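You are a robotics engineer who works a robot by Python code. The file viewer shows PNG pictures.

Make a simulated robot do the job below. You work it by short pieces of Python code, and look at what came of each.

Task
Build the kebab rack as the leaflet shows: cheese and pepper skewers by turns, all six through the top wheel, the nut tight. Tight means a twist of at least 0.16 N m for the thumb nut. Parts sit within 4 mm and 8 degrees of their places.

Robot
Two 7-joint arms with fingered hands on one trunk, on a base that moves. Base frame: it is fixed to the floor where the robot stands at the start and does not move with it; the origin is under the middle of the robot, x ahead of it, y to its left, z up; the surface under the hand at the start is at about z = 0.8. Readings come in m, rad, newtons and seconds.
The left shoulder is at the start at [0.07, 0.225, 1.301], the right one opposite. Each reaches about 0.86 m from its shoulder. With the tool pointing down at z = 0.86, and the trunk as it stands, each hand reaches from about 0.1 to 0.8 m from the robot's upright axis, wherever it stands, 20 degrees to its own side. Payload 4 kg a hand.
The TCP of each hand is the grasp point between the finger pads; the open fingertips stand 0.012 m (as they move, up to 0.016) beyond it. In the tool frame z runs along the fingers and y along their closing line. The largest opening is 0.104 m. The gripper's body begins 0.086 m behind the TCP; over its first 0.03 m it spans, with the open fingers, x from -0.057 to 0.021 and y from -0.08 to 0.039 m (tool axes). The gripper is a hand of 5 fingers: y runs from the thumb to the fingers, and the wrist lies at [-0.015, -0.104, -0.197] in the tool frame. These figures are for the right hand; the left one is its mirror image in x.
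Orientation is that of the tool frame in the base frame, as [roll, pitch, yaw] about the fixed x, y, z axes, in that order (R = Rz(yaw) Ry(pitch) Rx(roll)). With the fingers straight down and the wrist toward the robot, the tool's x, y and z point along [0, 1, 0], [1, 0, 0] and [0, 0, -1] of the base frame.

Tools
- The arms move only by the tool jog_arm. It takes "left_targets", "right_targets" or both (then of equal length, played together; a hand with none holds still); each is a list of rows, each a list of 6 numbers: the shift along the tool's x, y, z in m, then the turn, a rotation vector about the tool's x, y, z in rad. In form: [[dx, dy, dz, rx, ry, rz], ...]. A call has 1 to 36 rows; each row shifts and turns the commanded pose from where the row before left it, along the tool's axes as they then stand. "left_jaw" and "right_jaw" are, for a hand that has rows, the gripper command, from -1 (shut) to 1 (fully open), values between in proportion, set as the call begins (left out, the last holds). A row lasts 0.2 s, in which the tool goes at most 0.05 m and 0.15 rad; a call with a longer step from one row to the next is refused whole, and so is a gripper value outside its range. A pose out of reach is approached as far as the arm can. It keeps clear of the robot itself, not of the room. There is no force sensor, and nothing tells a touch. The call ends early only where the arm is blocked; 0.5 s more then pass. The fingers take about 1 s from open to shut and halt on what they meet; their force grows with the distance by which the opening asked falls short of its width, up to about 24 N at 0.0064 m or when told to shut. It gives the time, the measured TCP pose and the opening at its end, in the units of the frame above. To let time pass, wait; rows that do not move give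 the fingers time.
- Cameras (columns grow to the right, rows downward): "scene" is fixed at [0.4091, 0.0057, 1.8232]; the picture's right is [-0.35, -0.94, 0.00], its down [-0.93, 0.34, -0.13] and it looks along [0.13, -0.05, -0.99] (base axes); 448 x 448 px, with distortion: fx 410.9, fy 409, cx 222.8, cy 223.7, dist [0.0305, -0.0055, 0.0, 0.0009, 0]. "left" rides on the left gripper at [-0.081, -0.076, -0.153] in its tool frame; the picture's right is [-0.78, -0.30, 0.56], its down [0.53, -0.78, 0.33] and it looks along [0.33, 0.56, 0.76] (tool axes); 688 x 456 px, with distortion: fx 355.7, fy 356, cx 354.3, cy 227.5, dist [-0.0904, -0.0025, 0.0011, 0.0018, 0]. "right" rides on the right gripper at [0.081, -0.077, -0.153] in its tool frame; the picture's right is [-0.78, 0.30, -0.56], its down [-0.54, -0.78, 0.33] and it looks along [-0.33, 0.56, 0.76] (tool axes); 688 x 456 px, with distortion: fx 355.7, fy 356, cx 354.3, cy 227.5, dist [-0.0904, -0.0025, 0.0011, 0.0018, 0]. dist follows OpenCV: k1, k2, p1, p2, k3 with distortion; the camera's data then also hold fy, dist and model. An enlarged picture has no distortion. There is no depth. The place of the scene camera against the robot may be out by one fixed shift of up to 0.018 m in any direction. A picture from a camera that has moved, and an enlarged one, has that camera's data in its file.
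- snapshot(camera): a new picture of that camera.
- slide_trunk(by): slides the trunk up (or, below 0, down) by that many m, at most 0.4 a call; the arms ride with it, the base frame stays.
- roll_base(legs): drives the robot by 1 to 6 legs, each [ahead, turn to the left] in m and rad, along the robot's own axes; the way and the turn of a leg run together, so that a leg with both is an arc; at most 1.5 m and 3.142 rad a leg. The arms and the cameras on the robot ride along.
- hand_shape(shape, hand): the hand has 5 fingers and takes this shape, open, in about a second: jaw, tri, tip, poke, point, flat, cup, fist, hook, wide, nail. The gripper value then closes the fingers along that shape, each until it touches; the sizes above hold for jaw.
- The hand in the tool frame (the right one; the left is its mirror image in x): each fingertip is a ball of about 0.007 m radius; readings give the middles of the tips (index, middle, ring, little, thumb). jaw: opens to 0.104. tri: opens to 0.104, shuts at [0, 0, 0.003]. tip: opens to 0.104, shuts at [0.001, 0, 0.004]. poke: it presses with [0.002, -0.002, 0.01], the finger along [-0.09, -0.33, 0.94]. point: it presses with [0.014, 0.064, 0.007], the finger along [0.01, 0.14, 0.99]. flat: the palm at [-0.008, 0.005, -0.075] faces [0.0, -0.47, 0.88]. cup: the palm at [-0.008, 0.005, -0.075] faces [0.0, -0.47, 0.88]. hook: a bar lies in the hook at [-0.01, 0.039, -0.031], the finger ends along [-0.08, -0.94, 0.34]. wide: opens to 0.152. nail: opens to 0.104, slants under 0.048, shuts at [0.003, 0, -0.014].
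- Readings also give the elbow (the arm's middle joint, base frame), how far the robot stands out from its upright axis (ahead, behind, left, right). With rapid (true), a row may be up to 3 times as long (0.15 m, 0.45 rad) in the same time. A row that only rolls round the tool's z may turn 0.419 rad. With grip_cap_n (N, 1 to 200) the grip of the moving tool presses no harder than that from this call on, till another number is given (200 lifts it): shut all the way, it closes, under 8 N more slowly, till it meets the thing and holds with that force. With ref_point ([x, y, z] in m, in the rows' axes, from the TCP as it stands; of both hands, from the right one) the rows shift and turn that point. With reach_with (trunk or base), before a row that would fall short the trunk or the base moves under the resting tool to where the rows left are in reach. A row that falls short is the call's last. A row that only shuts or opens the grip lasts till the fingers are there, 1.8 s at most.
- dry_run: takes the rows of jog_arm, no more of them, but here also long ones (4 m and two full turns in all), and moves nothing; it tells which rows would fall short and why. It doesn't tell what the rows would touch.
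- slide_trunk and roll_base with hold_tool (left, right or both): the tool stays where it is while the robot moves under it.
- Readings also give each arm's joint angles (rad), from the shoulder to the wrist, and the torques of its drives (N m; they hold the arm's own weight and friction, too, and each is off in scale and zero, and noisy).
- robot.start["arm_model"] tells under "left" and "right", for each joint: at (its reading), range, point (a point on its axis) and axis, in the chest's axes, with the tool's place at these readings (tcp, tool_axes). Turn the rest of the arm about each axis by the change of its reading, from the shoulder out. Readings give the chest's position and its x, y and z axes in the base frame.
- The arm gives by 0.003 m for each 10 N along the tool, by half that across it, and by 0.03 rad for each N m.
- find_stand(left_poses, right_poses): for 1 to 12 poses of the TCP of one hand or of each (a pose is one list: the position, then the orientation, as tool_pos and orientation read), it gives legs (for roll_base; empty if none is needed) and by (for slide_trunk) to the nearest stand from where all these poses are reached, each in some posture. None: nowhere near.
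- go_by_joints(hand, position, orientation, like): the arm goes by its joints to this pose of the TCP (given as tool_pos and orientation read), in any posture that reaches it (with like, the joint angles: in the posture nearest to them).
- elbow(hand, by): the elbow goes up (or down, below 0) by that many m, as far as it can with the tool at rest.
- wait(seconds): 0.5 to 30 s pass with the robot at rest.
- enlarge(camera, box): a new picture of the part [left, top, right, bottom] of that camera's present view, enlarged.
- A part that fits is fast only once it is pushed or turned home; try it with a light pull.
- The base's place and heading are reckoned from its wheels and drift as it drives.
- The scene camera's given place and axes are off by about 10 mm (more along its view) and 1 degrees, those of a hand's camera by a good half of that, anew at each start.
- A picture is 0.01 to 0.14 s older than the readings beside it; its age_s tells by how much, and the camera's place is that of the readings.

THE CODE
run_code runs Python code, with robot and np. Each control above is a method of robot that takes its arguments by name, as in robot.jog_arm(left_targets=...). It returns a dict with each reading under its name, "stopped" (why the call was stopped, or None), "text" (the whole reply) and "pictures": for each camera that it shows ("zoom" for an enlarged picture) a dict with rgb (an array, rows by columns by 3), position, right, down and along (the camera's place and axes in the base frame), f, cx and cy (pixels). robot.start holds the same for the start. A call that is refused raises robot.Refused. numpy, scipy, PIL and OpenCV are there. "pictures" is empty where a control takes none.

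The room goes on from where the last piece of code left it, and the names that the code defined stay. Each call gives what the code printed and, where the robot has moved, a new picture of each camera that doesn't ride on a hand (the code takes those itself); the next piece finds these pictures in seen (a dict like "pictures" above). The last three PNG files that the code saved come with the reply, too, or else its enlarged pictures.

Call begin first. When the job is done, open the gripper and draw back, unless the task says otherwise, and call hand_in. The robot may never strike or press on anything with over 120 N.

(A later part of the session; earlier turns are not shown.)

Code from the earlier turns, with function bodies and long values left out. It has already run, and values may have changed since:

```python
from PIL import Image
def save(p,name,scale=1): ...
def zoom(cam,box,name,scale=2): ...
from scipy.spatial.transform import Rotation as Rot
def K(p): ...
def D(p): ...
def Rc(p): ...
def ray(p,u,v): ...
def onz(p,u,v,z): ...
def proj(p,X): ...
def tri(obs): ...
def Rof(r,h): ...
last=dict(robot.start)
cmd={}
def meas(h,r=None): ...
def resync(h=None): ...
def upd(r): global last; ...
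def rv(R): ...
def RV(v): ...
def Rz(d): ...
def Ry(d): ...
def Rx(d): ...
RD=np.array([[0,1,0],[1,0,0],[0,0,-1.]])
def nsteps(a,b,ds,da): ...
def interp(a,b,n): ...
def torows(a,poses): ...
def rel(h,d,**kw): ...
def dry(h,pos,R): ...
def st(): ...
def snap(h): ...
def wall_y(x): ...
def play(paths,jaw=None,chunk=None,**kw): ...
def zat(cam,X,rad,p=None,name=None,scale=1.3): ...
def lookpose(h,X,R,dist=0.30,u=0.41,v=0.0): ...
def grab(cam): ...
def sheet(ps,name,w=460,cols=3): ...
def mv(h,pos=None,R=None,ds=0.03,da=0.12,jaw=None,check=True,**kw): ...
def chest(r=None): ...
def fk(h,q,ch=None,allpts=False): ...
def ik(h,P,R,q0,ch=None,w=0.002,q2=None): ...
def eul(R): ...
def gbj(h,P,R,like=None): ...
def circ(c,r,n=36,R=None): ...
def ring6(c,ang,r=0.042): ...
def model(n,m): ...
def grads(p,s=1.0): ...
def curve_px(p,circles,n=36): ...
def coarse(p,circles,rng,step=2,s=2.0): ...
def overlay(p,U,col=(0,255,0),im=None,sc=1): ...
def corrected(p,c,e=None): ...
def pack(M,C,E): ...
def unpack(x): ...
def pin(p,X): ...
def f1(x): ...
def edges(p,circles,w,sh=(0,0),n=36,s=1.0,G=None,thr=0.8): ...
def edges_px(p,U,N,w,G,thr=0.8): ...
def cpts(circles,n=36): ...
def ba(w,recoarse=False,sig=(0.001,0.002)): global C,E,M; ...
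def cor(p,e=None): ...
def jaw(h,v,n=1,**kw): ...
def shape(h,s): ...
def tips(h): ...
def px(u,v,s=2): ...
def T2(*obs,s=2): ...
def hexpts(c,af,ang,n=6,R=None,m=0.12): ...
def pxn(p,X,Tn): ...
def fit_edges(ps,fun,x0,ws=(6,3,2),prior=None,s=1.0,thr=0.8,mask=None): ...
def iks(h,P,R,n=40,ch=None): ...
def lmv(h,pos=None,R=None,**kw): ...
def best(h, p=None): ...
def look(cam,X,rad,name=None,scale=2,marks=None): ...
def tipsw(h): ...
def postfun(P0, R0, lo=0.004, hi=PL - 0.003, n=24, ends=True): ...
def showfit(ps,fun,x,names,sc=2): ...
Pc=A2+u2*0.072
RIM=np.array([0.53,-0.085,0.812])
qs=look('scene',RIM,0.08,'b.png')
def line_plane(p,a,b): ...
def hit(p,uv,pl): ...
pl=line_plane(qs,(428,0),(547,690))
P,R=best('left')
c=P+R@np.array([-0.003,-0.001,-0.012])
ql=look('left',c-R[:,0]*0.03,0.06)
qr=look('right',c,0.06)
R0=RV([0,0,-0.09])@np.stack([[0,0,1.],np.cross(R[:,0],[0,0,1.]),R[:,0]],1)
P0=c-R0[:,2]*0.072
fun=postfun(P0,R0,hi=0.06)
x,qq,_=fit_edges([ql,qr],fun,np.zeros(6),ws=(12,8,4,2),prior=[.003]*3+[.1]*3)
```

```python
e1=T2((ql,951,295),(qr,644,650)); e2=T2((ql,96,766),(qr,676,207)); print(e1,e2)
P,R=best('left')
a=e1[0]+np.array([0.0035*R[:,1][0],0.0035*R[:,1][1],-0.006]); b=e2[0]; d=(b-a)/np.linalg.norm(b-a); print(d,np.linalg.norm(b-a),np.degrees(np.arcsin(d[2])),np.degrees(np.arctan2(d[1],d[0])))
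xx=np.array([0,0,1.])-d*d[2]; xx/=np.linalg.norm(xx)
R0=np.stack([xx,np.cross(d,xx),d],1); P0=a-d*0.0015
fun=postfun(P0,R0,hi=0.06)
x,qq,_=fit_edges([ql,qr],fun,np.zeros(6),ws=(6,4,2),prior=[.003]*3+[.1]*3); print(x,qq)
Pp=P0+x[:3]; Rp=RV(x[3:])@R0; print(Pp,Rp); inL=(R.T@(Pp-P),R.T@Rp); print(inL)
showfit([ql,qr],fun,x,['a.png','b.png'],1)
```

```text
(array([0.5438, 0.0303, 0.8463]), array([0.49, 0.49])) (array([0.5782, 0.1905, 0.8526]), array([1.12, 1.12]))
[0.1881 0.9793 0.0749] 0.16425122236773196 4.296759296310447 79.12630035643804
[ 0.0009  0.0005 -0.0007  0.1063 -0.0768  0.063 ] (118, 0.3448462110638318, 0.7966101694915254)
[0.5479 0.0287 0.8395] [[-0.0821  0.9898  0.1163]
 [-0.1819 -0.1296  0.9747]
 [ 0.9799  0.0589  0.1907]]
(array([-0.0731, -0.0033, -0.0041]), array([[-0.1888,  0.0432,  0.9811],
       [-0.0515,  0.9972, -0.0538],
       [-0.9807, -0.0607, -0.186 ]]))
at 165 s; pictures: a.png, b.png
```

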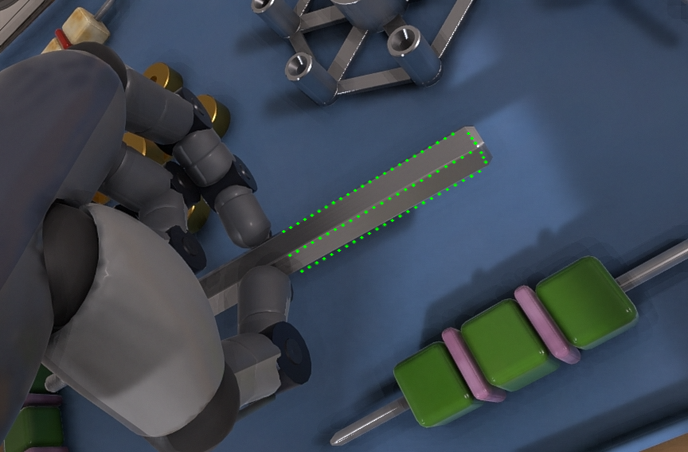

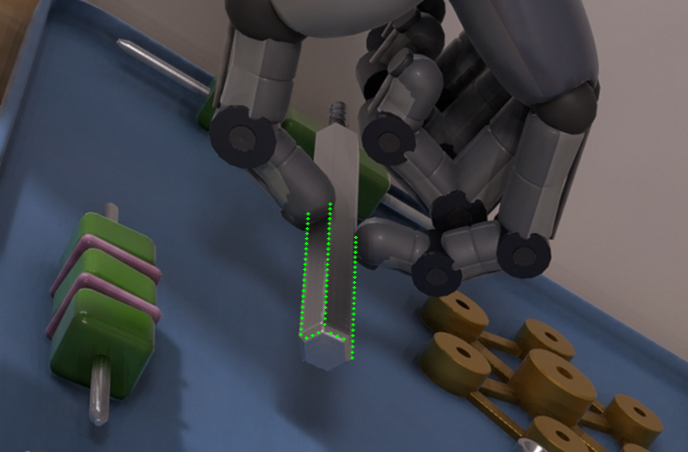

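```python
Pset=cmd['left'][0]+np.array([-0.0485,-0.2365,-0.0315]); print(Pset)
print(lmv('left',cmd['left'][0]+[0,0,0.004],ds=0.004))
print(lmv('left',np.array([Pset[0],Pset[1],cmd['left'][0][2]]),ds=0.012),last['left_width'])
print(lmv('left',Pset+[0,0,0.010],ds=0.006),last['left_width']); st()
qr=look('right',Pset+[0,0,0.02],0.07,'a.png'); qs=look('left',Pset+[0,-0.02,0.02],0.07,'b.png',1.5)
```

```text
[ 0.5151 -0.1367  0.8034]
True
True 0.0072
True 0.0067
left [ 0.5148 -0.1365  0.8145] err [-0.2738  0.2012  1.15  ] [0.2415 0.0504 0.0245] w 0.0067 
   q [-0.044, 0.208, -0.616, 1.913, -0.244, -1.237, 0.665] elb [0.1985, 0.1204, 0.9744]
right [ 0.4984 -0.3052  0.9475] err [-0.0689 -0.7255 -0.9436] [-0.0407 -0.0433  0.063 ] w 0.0 
   q [1.159, 1.033, -1.913, 1.915, 0.464, 0.284, 0.538] elb [0.2475, -0.6809, 1.219]
t 175.1 chest [0.0856, -0.1531, 1.3006] [0.0882, -0.1522, -0.152] [0.479, 0.27, 0.351, 0.573]
at 175 s; pictures: scene, a.png, b.png
```

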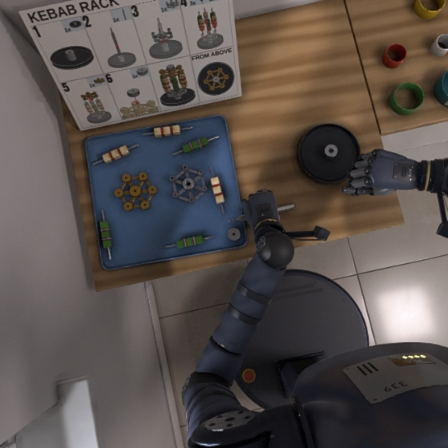

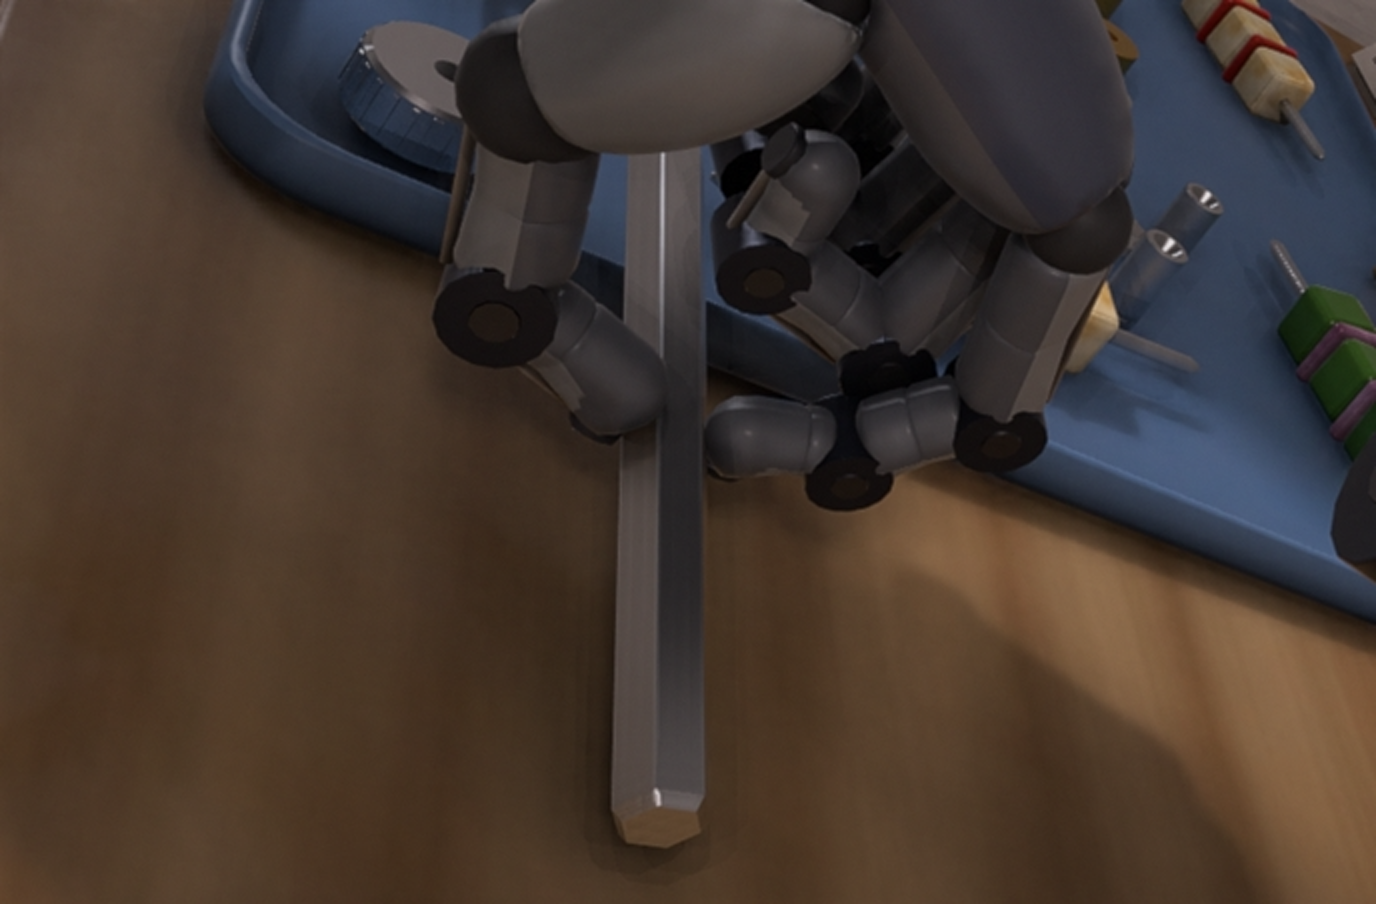

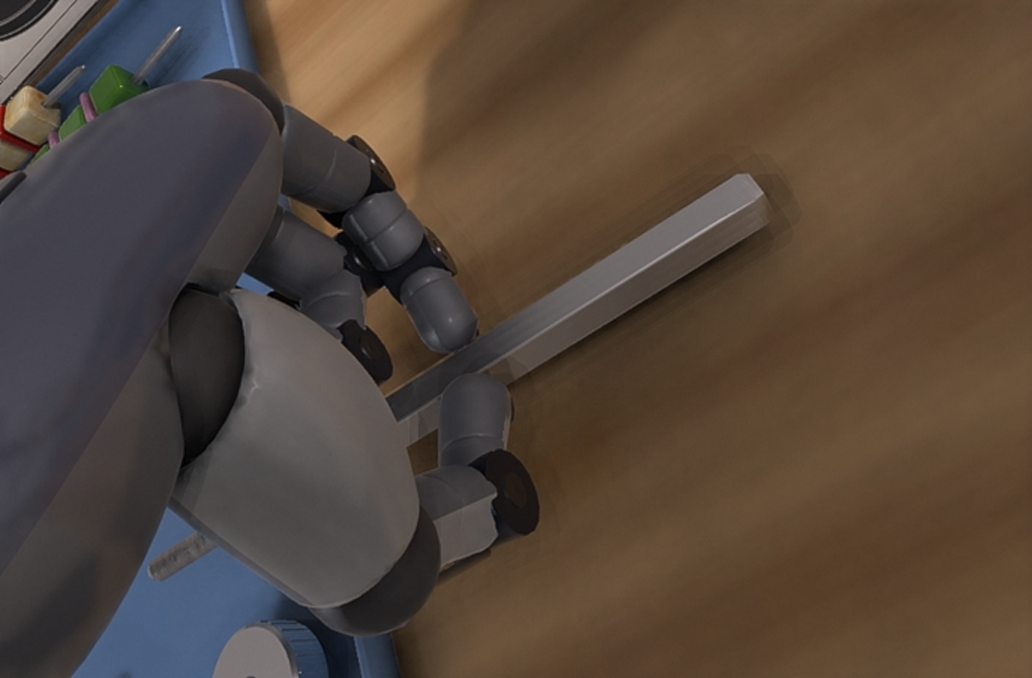

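```python
print(lmv('left',Pset+[0,0,-0.0008],ds=0.003),last['left_width'],last['left_joint torques'])
look('right',Pset+[0,0,0.02],0.07,'a.png',1)
jaw('left',-0.45,grip_cap_n=200); 
print(lmv('left',Pset+[0,0,0.05],ds=0.01))
shape('left','fist')
print(lmv('left',[0.60,0.0,0.97],Rz(-25)@RD)); st()
ql=look('left',[0.515,-0.13,0.815],0.08,'b.png'); qs=look('scene',[0.515,-0.13,0.815],0.095,'c.png')
```

```text
True 0.0068 [4.58, -1.3, 1.47, 6.65, -0.23, 0.57, 0.09]
True
ELBOW GUARD [0.2797, 0.2114, 1.0231]
elbow lowered [0.2797, 0.2114, 1.0231] -> [0.2518, 0.1197, 0.9813]
True
left [ 0.6009 -0.0011  0.9699] err [ 0.9 -1.1 -0.1] [0.0663 0.0066 0.0307] w 0.0 
   q [0.159, 0.265, -0.017, 2.117, 0.396, -1.604, -0.073] elb [0.2708, 0.1345, 0.9884]
right [ 0.4984 -0.3053  0.9467] err [-0.0689 -0.8255 -1.7436] [-0.0407 -0.0433  0.063 ] w 0.0 
   q [1.161, 1.033, -1.913, 1.915, 0.464, 0.284, 0.538] elb [0.2475, -0.6809, 1.219]
t 185.3 chest [0.086, -0.1526, 1.3004] [0.0882, -0.1522, -0.152] [0.532, 0.27, 0.372, 0.573]
at 185 s; pictures: scene, a.png, b.png, c.png
```

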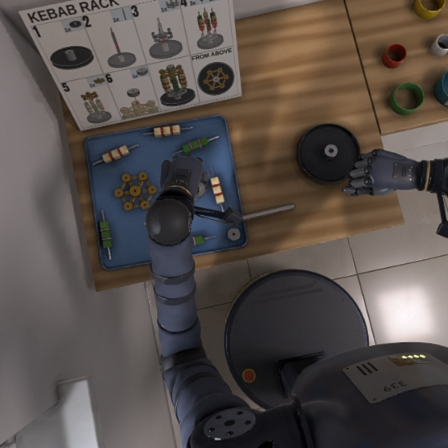

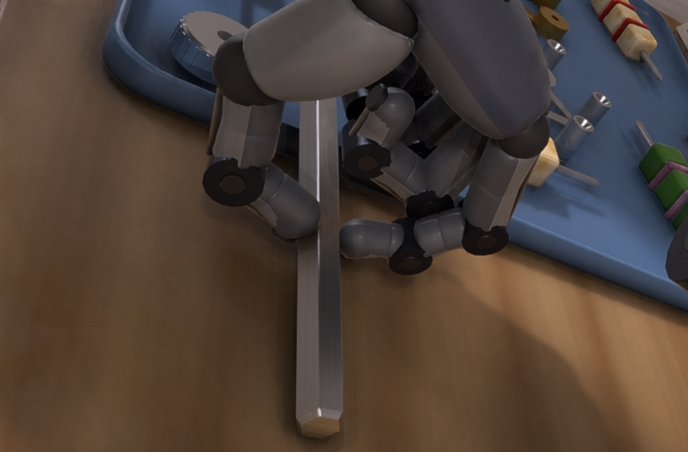

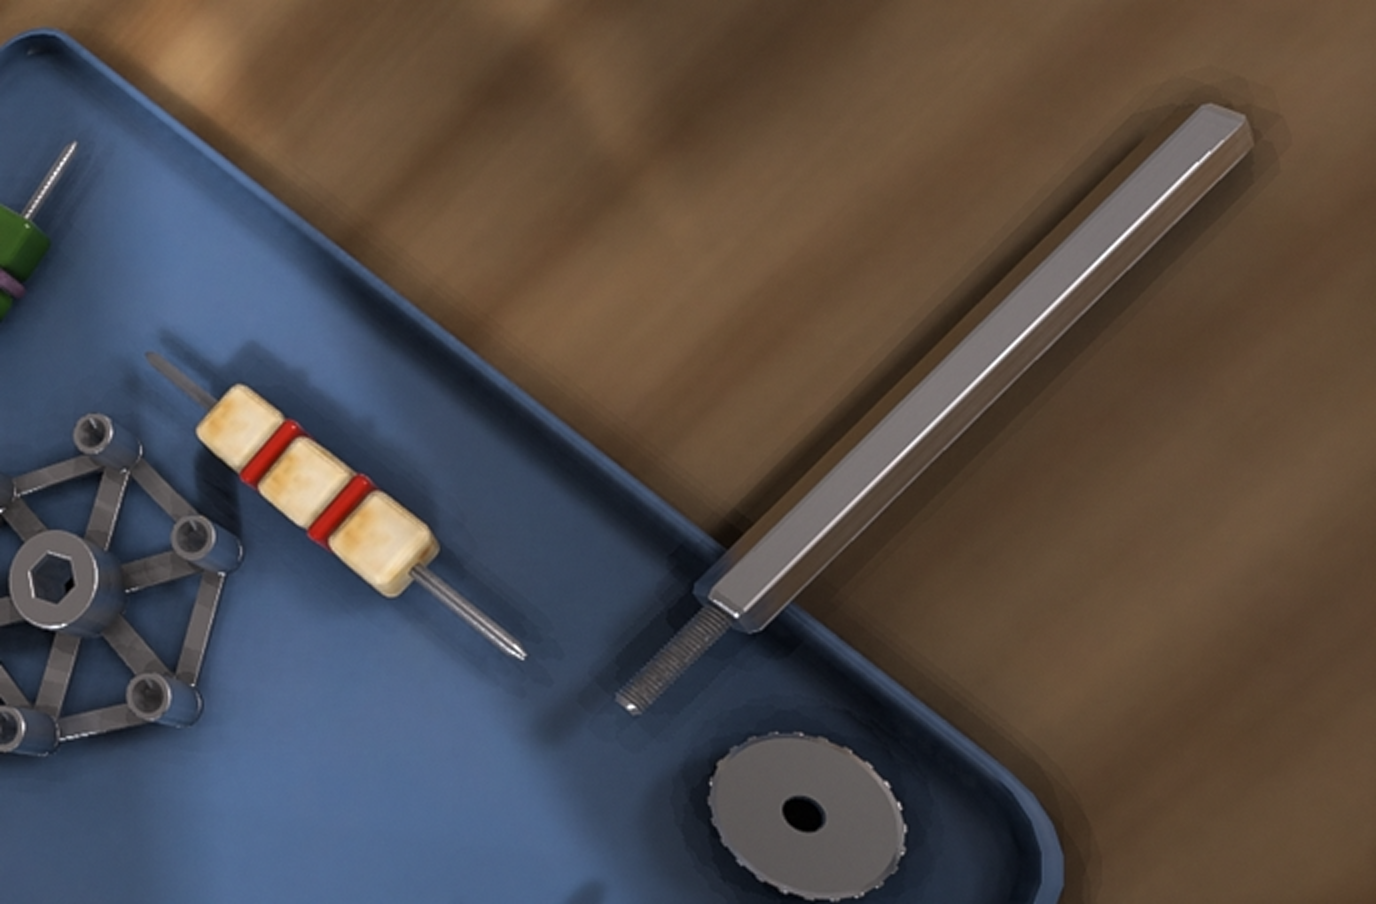

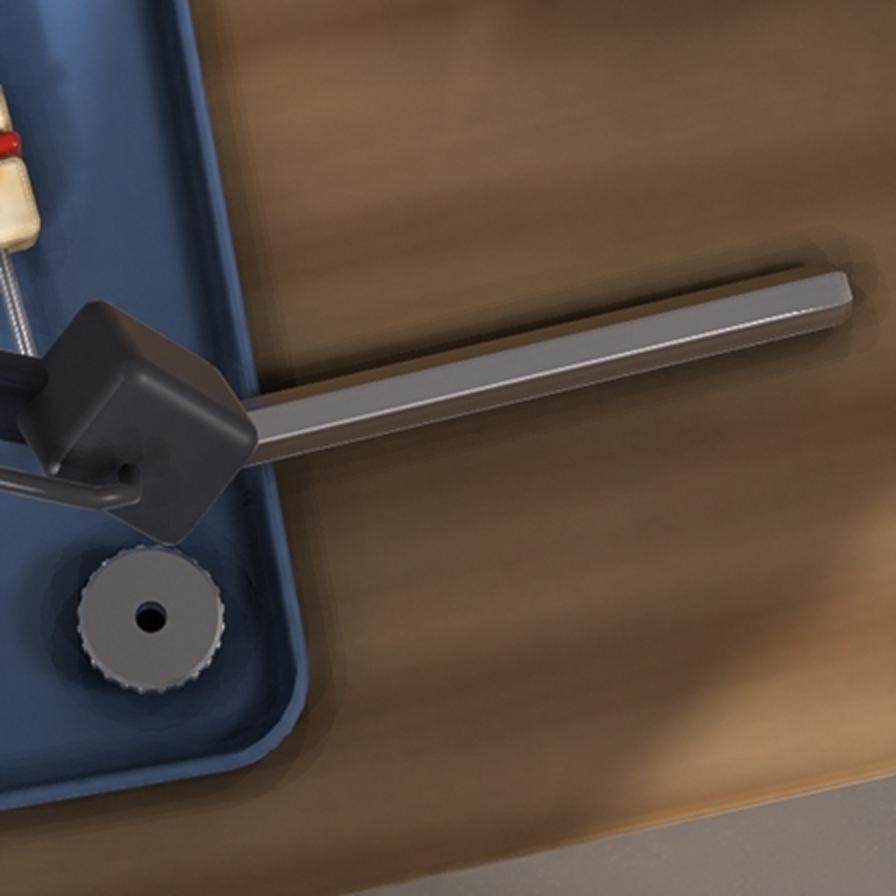

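```python
qr=look('right',[0.515,-0.13,0.815],0.06)
e1=T2((ql,1225,113),(qs,843,287)); print(e1)
e2=hit(ql,(727,606),line_plane(qs,(843,287),(255,427))); print(e2)
d=(e2-e1[0]); d/=np.linalg.norm(d); xx=np.array([0,0,1.])-d*d[2]; xx/=np.linalg.norm(xx)
R0=np.stack([xx,np.cross(d,xx),d],1); P0=e1[0]-xx*0.006-d*0.0015
fun=postfun(P0,R0)
x,qq,_=fit_edges([ql,qr,qs],fun,np.zeros(6),ws=(6,4,2),prior=[.003]*3+[.03]*3); print(x,qq)
Pp=P0+x[:3]; Rp=RV(x[3:])@R0; print(Pp,Rp,Pp+Rp[:,2]*0.1)
showfit([ql,qr],fun,x,['a.png','b.png'],1)
d=Rp[:,2]; zt=-Rp[:,0]; Rg=np.stack([d,np.cross(zt,d),zt],1)@Rx(-25); Pg=Pp+d*0.099-Rg[:,2]*0.0035; print(Pg,Rg)
print(lmv('left',[0.66,0.09,1.0],Rz(-30)@RD@Rx(-10))); 
shape('right','tri'); jaw('right',-0.55,grip_cap_n=200)
print(dry('right',Pg-Rg[:,2]*0.04,Rg))
```

```text
(array([ 0.5048, -0.2115,  0.8134]), array([0.4, 0.4]))
[ 0.5123 -0.0684  0.8851]
[ 0.0001 -0.0009  0.0005 -0.0205 -0.0125 -0.0088] (212, 0.4963325710918247, 0.8301886792452831)
[ 0.505  -0.211   0.8079] [[-0.0387  0.998   0.0495]
 [-0.4282 -0.0613  0.9016]
 [ 0.9029  0.0137  0.4297]] [ 0.5099 -0.1209  0.8509]
[ 0.5083 -0.1231  0.8533] [[ 0.0495  0.8882  0.4569]
 [ 0.9016 -0.2365  0.3621]
 [ 0.4297  0.394  -0.8125]]
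True
every row is in reach
right fingertips at the last pose, as now bent (base frame): [[0.509, -0.133, 0.893], [0.507, -0.149, 0.886], [0.458, -0.178, 0.917], [0.453, -0.191, 0.917], [0.475, -0.132, 0.875]]
at 190 s; pictures: scene, a.png, b.png
```

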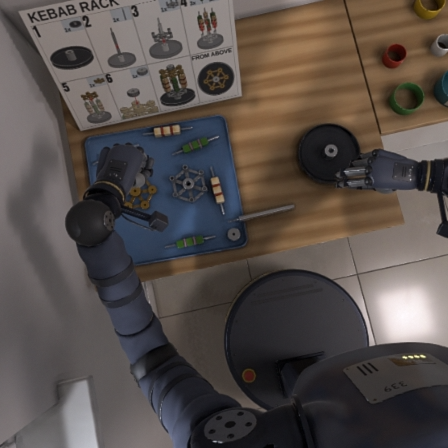

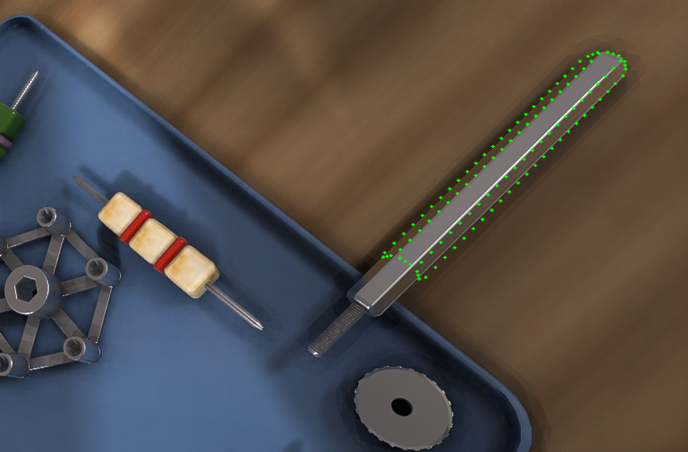

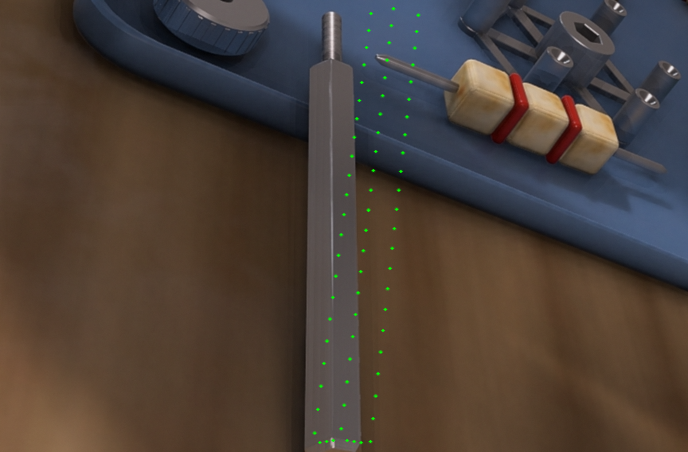

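```python
e2=T2((ql,627,706),(qr,663,29)); print(e2)
a=e1[0]-[0,0,0.006]; d=(e2[0]-a); d/=np.linalg.norm(d); xx=np.array([0,0,1.])-d*d[2]; xx/=np.linalg.norm(xx)
R0=np.stack([xx,np.cross(d,xx),d],1); P0=a-d*0.0015
fun=postfun(P0,R0)
x,qq,_=fit_edges([ql,qr,qs],fun,np.zeros(6),ws=(6,4,2),prior=[.003]*3+[.02]*3); print(x,qq)
Pp=P0+x[:3]; Rp=RV(x[3:])@R0; print(Pp,Rp,Pp+Rp[:,2]*0.1, np.linalg.norm(e2[0]-Pp))
showfit([ql,qr],fun,x,['a.png','b.png'],1)
d=Rp[:,2]; zt=-xx; Rg=np.stack([d,np.cross(zt,d),zt],1); Rg=Rot.from_matrix(Rg).as_matrix()@Rx(-25); Pg=Pp+d*0.099-Rg[:,2]*0.0035; print(Pg,Rg)
print(dry('right',Pg-Rg[:,2]*0.04,Rg))
```

```text
(array([ 0.5199, -0.0469,  0.8265]), array([0.73, 0.73]))
[ 0.0004  0.0004 -0.003  -0.0023  0.0197 -0.0047] (246, 0.49441237652955283, 0.6422764227642277)
[ 0.505  -0.2126  0.8043] [[ 0.0085  0.9951  0.098 ]
 [-0.1122 -0.0965  0.989 ]
 [ 0.9936 -0.0194  0.1109]] [ 0.5148 -0.1137  0.8154] 0.16780733468484435
[ 0.5132 -0.1149  0.8184] [[ 0.098   0.8975  0.4299]
 [ 0.9888 -0.1368  0.0603]
 [ 0.1129  0.4192 -0.9008]]
every row is in reach
right fingertips at the last pose, as now bent (base frame): [[0.515, -0.112, 0.859], [0.513, -0.129, 0.858], [0.464, -0.145, 0.898], [0.459, -0.156, 0.902], [0.481, -0.115, 0.843]]
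at 190 s; pictures: scene, a.png, b.png
```

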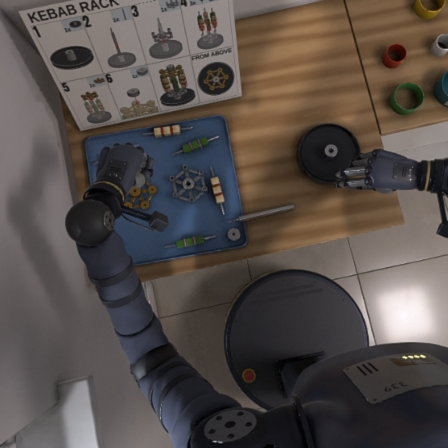

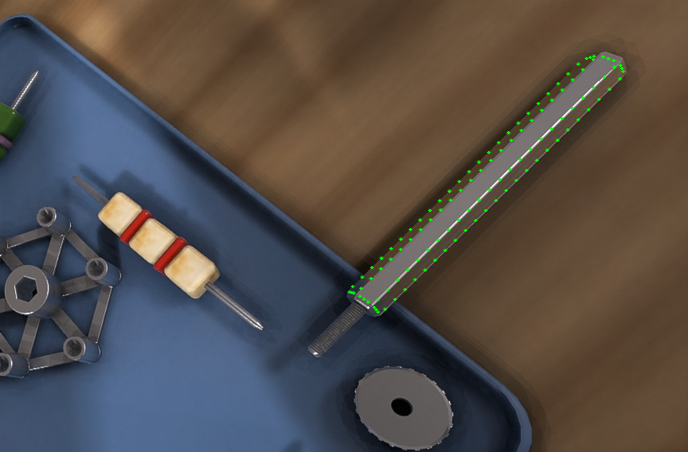

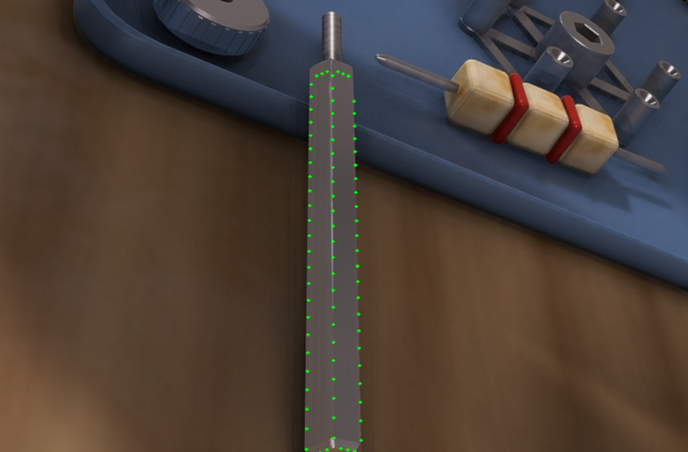

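```python
d=R0[:,2]; zt=-R0[:,0]; Rg=np.stack([d,np.cross(zt,d),zt],1)@Rx(-25); Cg=P0+d*0.099+[0.0003,0,-0.0005]; Pg=Cg-Rg[:,2]*0.0035; print(Pg)
print(mv('right',Pg-Rg[:,2]*0.06+[0,0,0.02],Rg)); print(mv('right',Pg-Rg[:,2]*0.025,Rg,ds=0.015)); st(); print(tips('right'))
mk=np.vstack([P0+np.outer(np.linspace(0,0.1375,12),d)+R0[:,0]*0.006,tipsw('right')[[0,1,4]]])
look('right',Cg+[0,0,0.01],0.05,'a.png',1.5,mk); look('left',Cg+[0,0,0.01],0.05,'b.png',1.5,mk)
```

```text
[ 0.5125 -0.1152  0.8213]
True
True
left [0.6599 0.0892 1.0011] err [-0.1 -0.8  1.1] [-0.0435  0.1536 -0.126 ] w 0.0 
   q [0.206, 0.41, 0.236, 1.93, 0.749, -1.443, -0.363] elb [0.2892, 0.181, 1.0109]
right [ 0.5025 -0.1179  0.843 ] err [ 0.7927 -1.0401 -0.7901] [ 0.083  -0.1939  0.0418] w 0.0231 
   q [0.182, 0.103, -1.267, 1.67, -0.829, -1.236, 1.449] elb [0.1841, -0.4073, 0.9777]
t 194.2 chest [0.0868, -0.1516, 1.3005] [0.0882, -0.1522, -0.152] [0.567, 0.27, 0.437, 0.308]
[[ 0.0082  0.0188  0.0045]
 [-0.0087  0.0189  0.0042]
 [-0.0244 -0.006  -0.0553]
 [-0.0359 -0.0082 -0.0619]
 [ 0.0004 -0.0203  0.0029]]
not in view
at 194 s; pictures: scene, a.png
```

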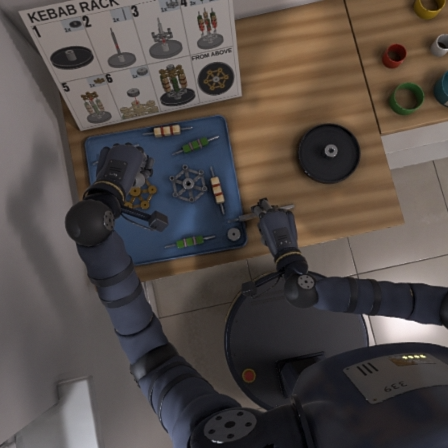

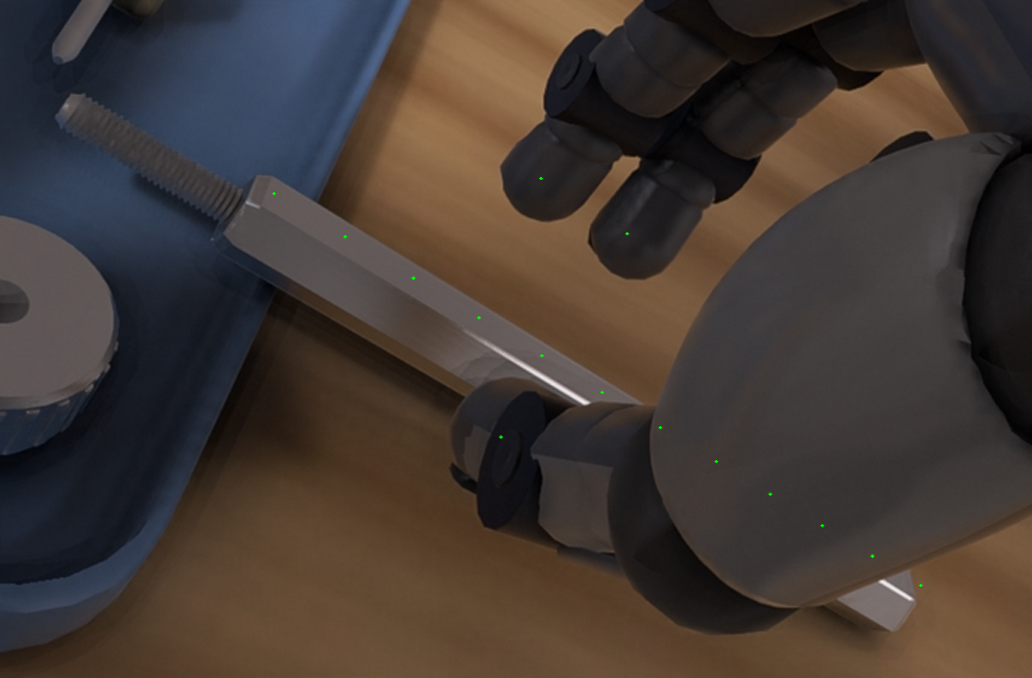

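```python
jaw('right',-0.62)
print(mv('right',Pg+[0,0.0005,-0.0007],Rg,ds=0.008)); print(meas('right')[0],last['right_joint torques'],tipsw('right')[[0,1,4]])
jaw('right',-1,grip_cap_n=7); print(last['right_width'],tips('right')[[0,1,4]])
jaw('right',-1,n=3,grip_cap_n=200); print(last['right_width'],tips('right')[[0,1,4]])
look('right',Cg,0.06,'a.png',1.5)
rel('right',[0,0,0.025],ds=0.006); print(last['right_width'],tips('right')[[0,1,4]])
look('right',Cg+[0,0,0.025],0.06,'b.png',1.5)
```

```text
True
[ 0.5138 -0.1145  0.8209] [5.88, -5.52, 1.64, 6.69, -1.08, 0.29, 0.06] [[ 0.532  -0.1088  0.8254]
 [ 0.5288 -0.1251  0.823 ]
 [ 0.4991 -0.112   0.8103]]
0.0112 [[ 0.0082  0.0119  0.0029]
 [-0.0087  0.0119  0.0038]
 [ 0.0001 -0.0121  0.0027]]
0.0084 [[ 0.0087  0.0106  0.003 ]
 [-0.0066  0.0109  0.003 ]
 [ 0.0008 -0.0098  0.0015]]
0.0078 [[ 0.0087  0.0106  0.003 ]
 [-0.0066  0.0095  0.0046]
 [ 0.0008 -0.0098  0.0015]]
at 199 s; pictures: scene, a.png, b.png
```

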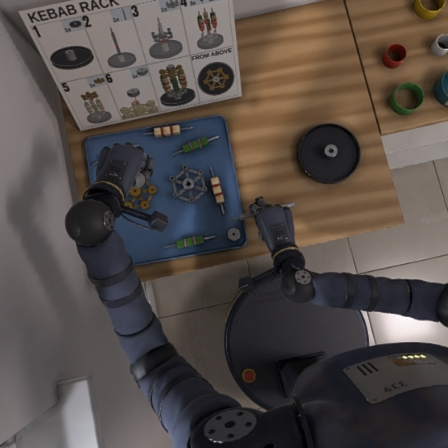

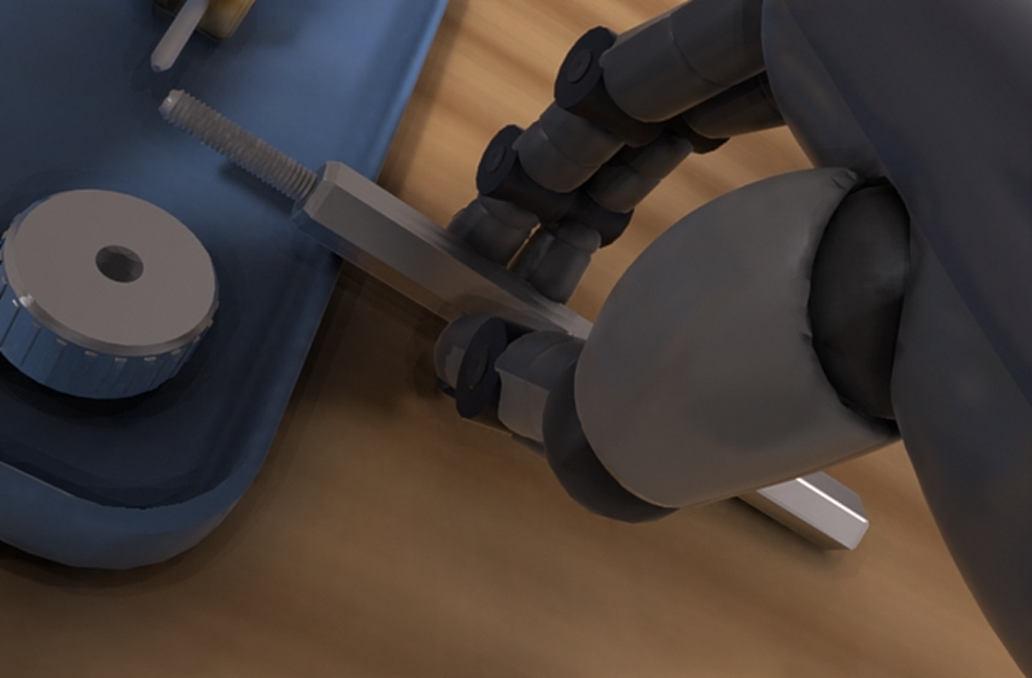

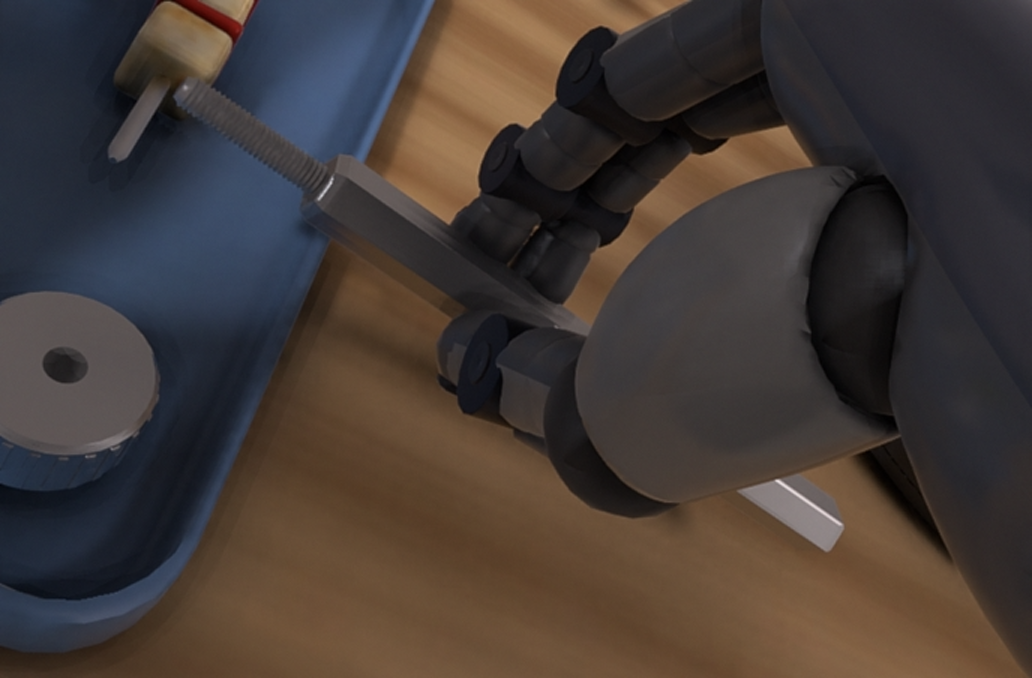

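```python
def Rside(h,az,tilt=0):
    # tool z toward azimuth az, tipped down by tilt; index side up
    z=np.array([np.cos(np.radians(az))*np.cos(np.radians(tilt)),np.sin(np.radians(az))*np.cos(np.radians(tilt)),-np.sin(np.radians(tilt))])
    up=np.array([0,0,1.]); x=up-z*z[2]; x/=np.linalg.norm(x); x=x if h=='right' else -x
    return np.stack([x,np.cross(z,x),z],1)
print(rel('right',[0,-0.02,0.07],ds=0.015))
print(mv('right',[0.585,-0.33,0.975],Rside('right',76,5),ds=0.02,da=0.1)); print(last['right_width'],tips('right')[[0,1,4]])
X=np.array([0.59,-0.335,0.90]); R=Rz(-55)@RD@Rx(-40); P=lookpose('left',X,R,0.33); print(P)
print(lmv('left',P,R)); st()
ql=look('left',[0.585,-0.33,0.93],0.11,'a.png'); qr=look('right',[0.585,-0.33,0.94],0.10,'b.png')
```

```text
True
True
0.0077 [[ 0.0104  0.0099  0.0034]
 [-0.0098  0.0113  0.0034]
 [ 0.0001 -0.0108  0.0016]]
[ 0.5729 -0.1773  0.9779]
True
left [ 0.5724 -0.1783  0.9794] err [-0.5016 -0.9886  1.4644] [0.0534 0.1773 0.0076] w 0.0 
   q [-0.065, 0.229, -0.222, 2.037, 0.97, -0.752, -0.716] elb [0.1979, 0.1293, 0.9767]
right [ 0.5849 -0.3314  0.9752] err [-0.1 -1.4  0.2] [-0.1974 -0.2185 -0.1057] w 0.0076 
   q [0.365, 0.843, -0.958, 1.648, 0.304, 0.288, 2.002] elb [0.177, -0.6337, 1.0874]
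t 208.5 chest [0.0855, -0.1533, 1.3016] [0.0882, -0.1522, -0.152] [0.569, 0.27, 0.358, 0.541]
at 209 s; pictures: scene, a.png, b.png
```

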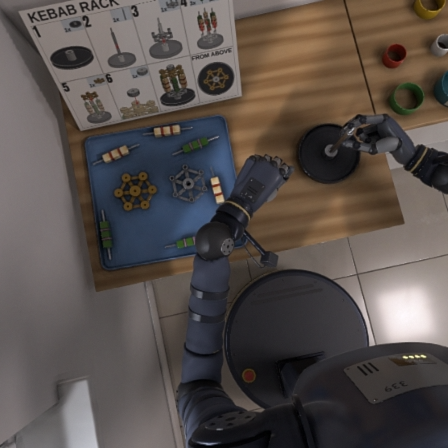

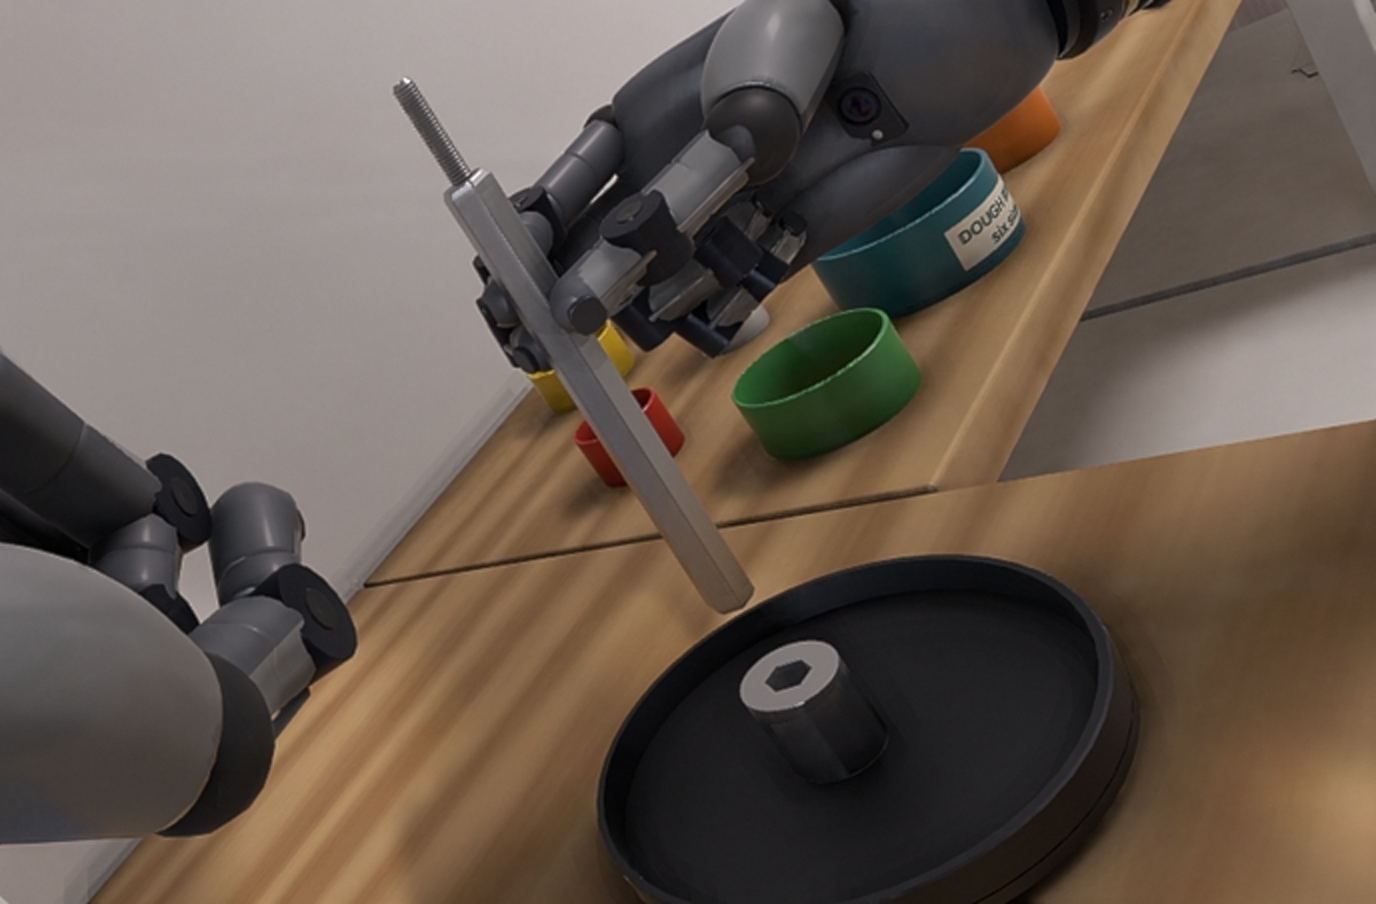

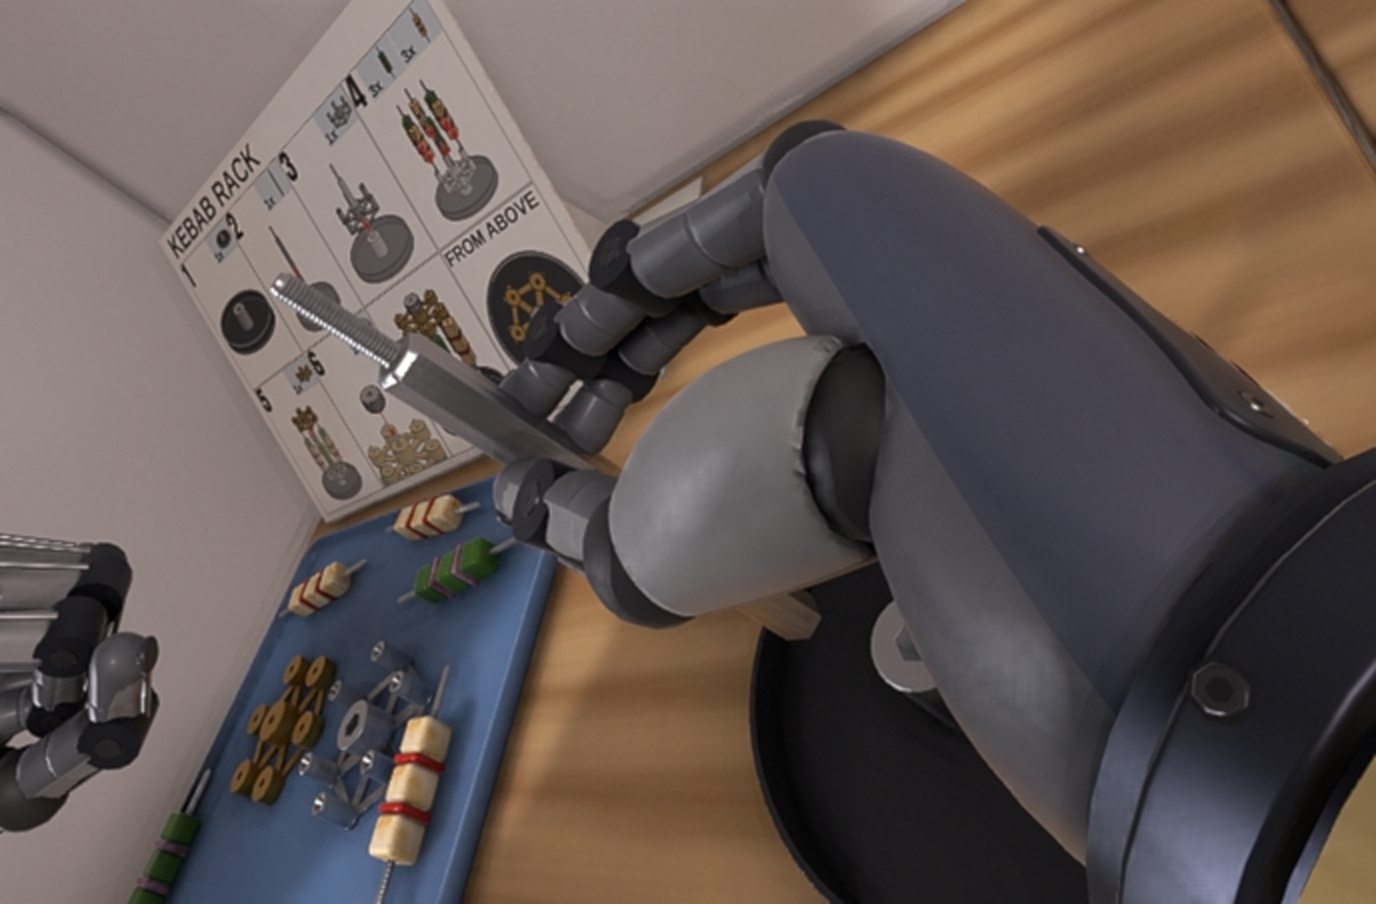

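```python
top=T2((ql,402,82),(qr,280,286)); bot=T2((ql,737,598),(qr,806,628)); print(top,bot)
d=top[0]-bot[0]; print(np.linalg.norm(d),d/np.linalg.norm(d))
zs_=[look('left',top[0]-[0,0,0.025],0.035),look('left',bot[0]+[0,0,-0.01],0.04),look('right',top[0]-[0,0,0.025],0.03),look('right',bot[0]+[0,0,-0.01],0.03)]
def grid(ps,name,fun=None,x=None,cols=2):
    ims=[overlay(p,proj(p,fun(x,p)[0]) if fun else []) for p in ps]
    H=max(i.shape[0] for i in ims); W=max(i.shape[1] for i in ims)
    ims=[np.pad(i,((0,H-i.shape[0]),(0,W-i.shape[1]),(0,0))) for i in ims]
    while len(ims)%cols: ims.append(ims[0]*0)
    Image.fromarray(np.vstack([np.hstack(ims[i:i+cols]) for i in range(0,len(ims),cols)])).save(name)
grid(zs_,'a.png')
```

```text
(array([ 0.5823, -0.3271,  1.0446]), array([0.62, 0.62])) (array([ 0.5882, -0.3282,  0.8766]), array([1.23, 1.23]))
0.1681451259892348 [-0.0352  0.0066  0.9994]
at 209 s; pictures: a.png
```

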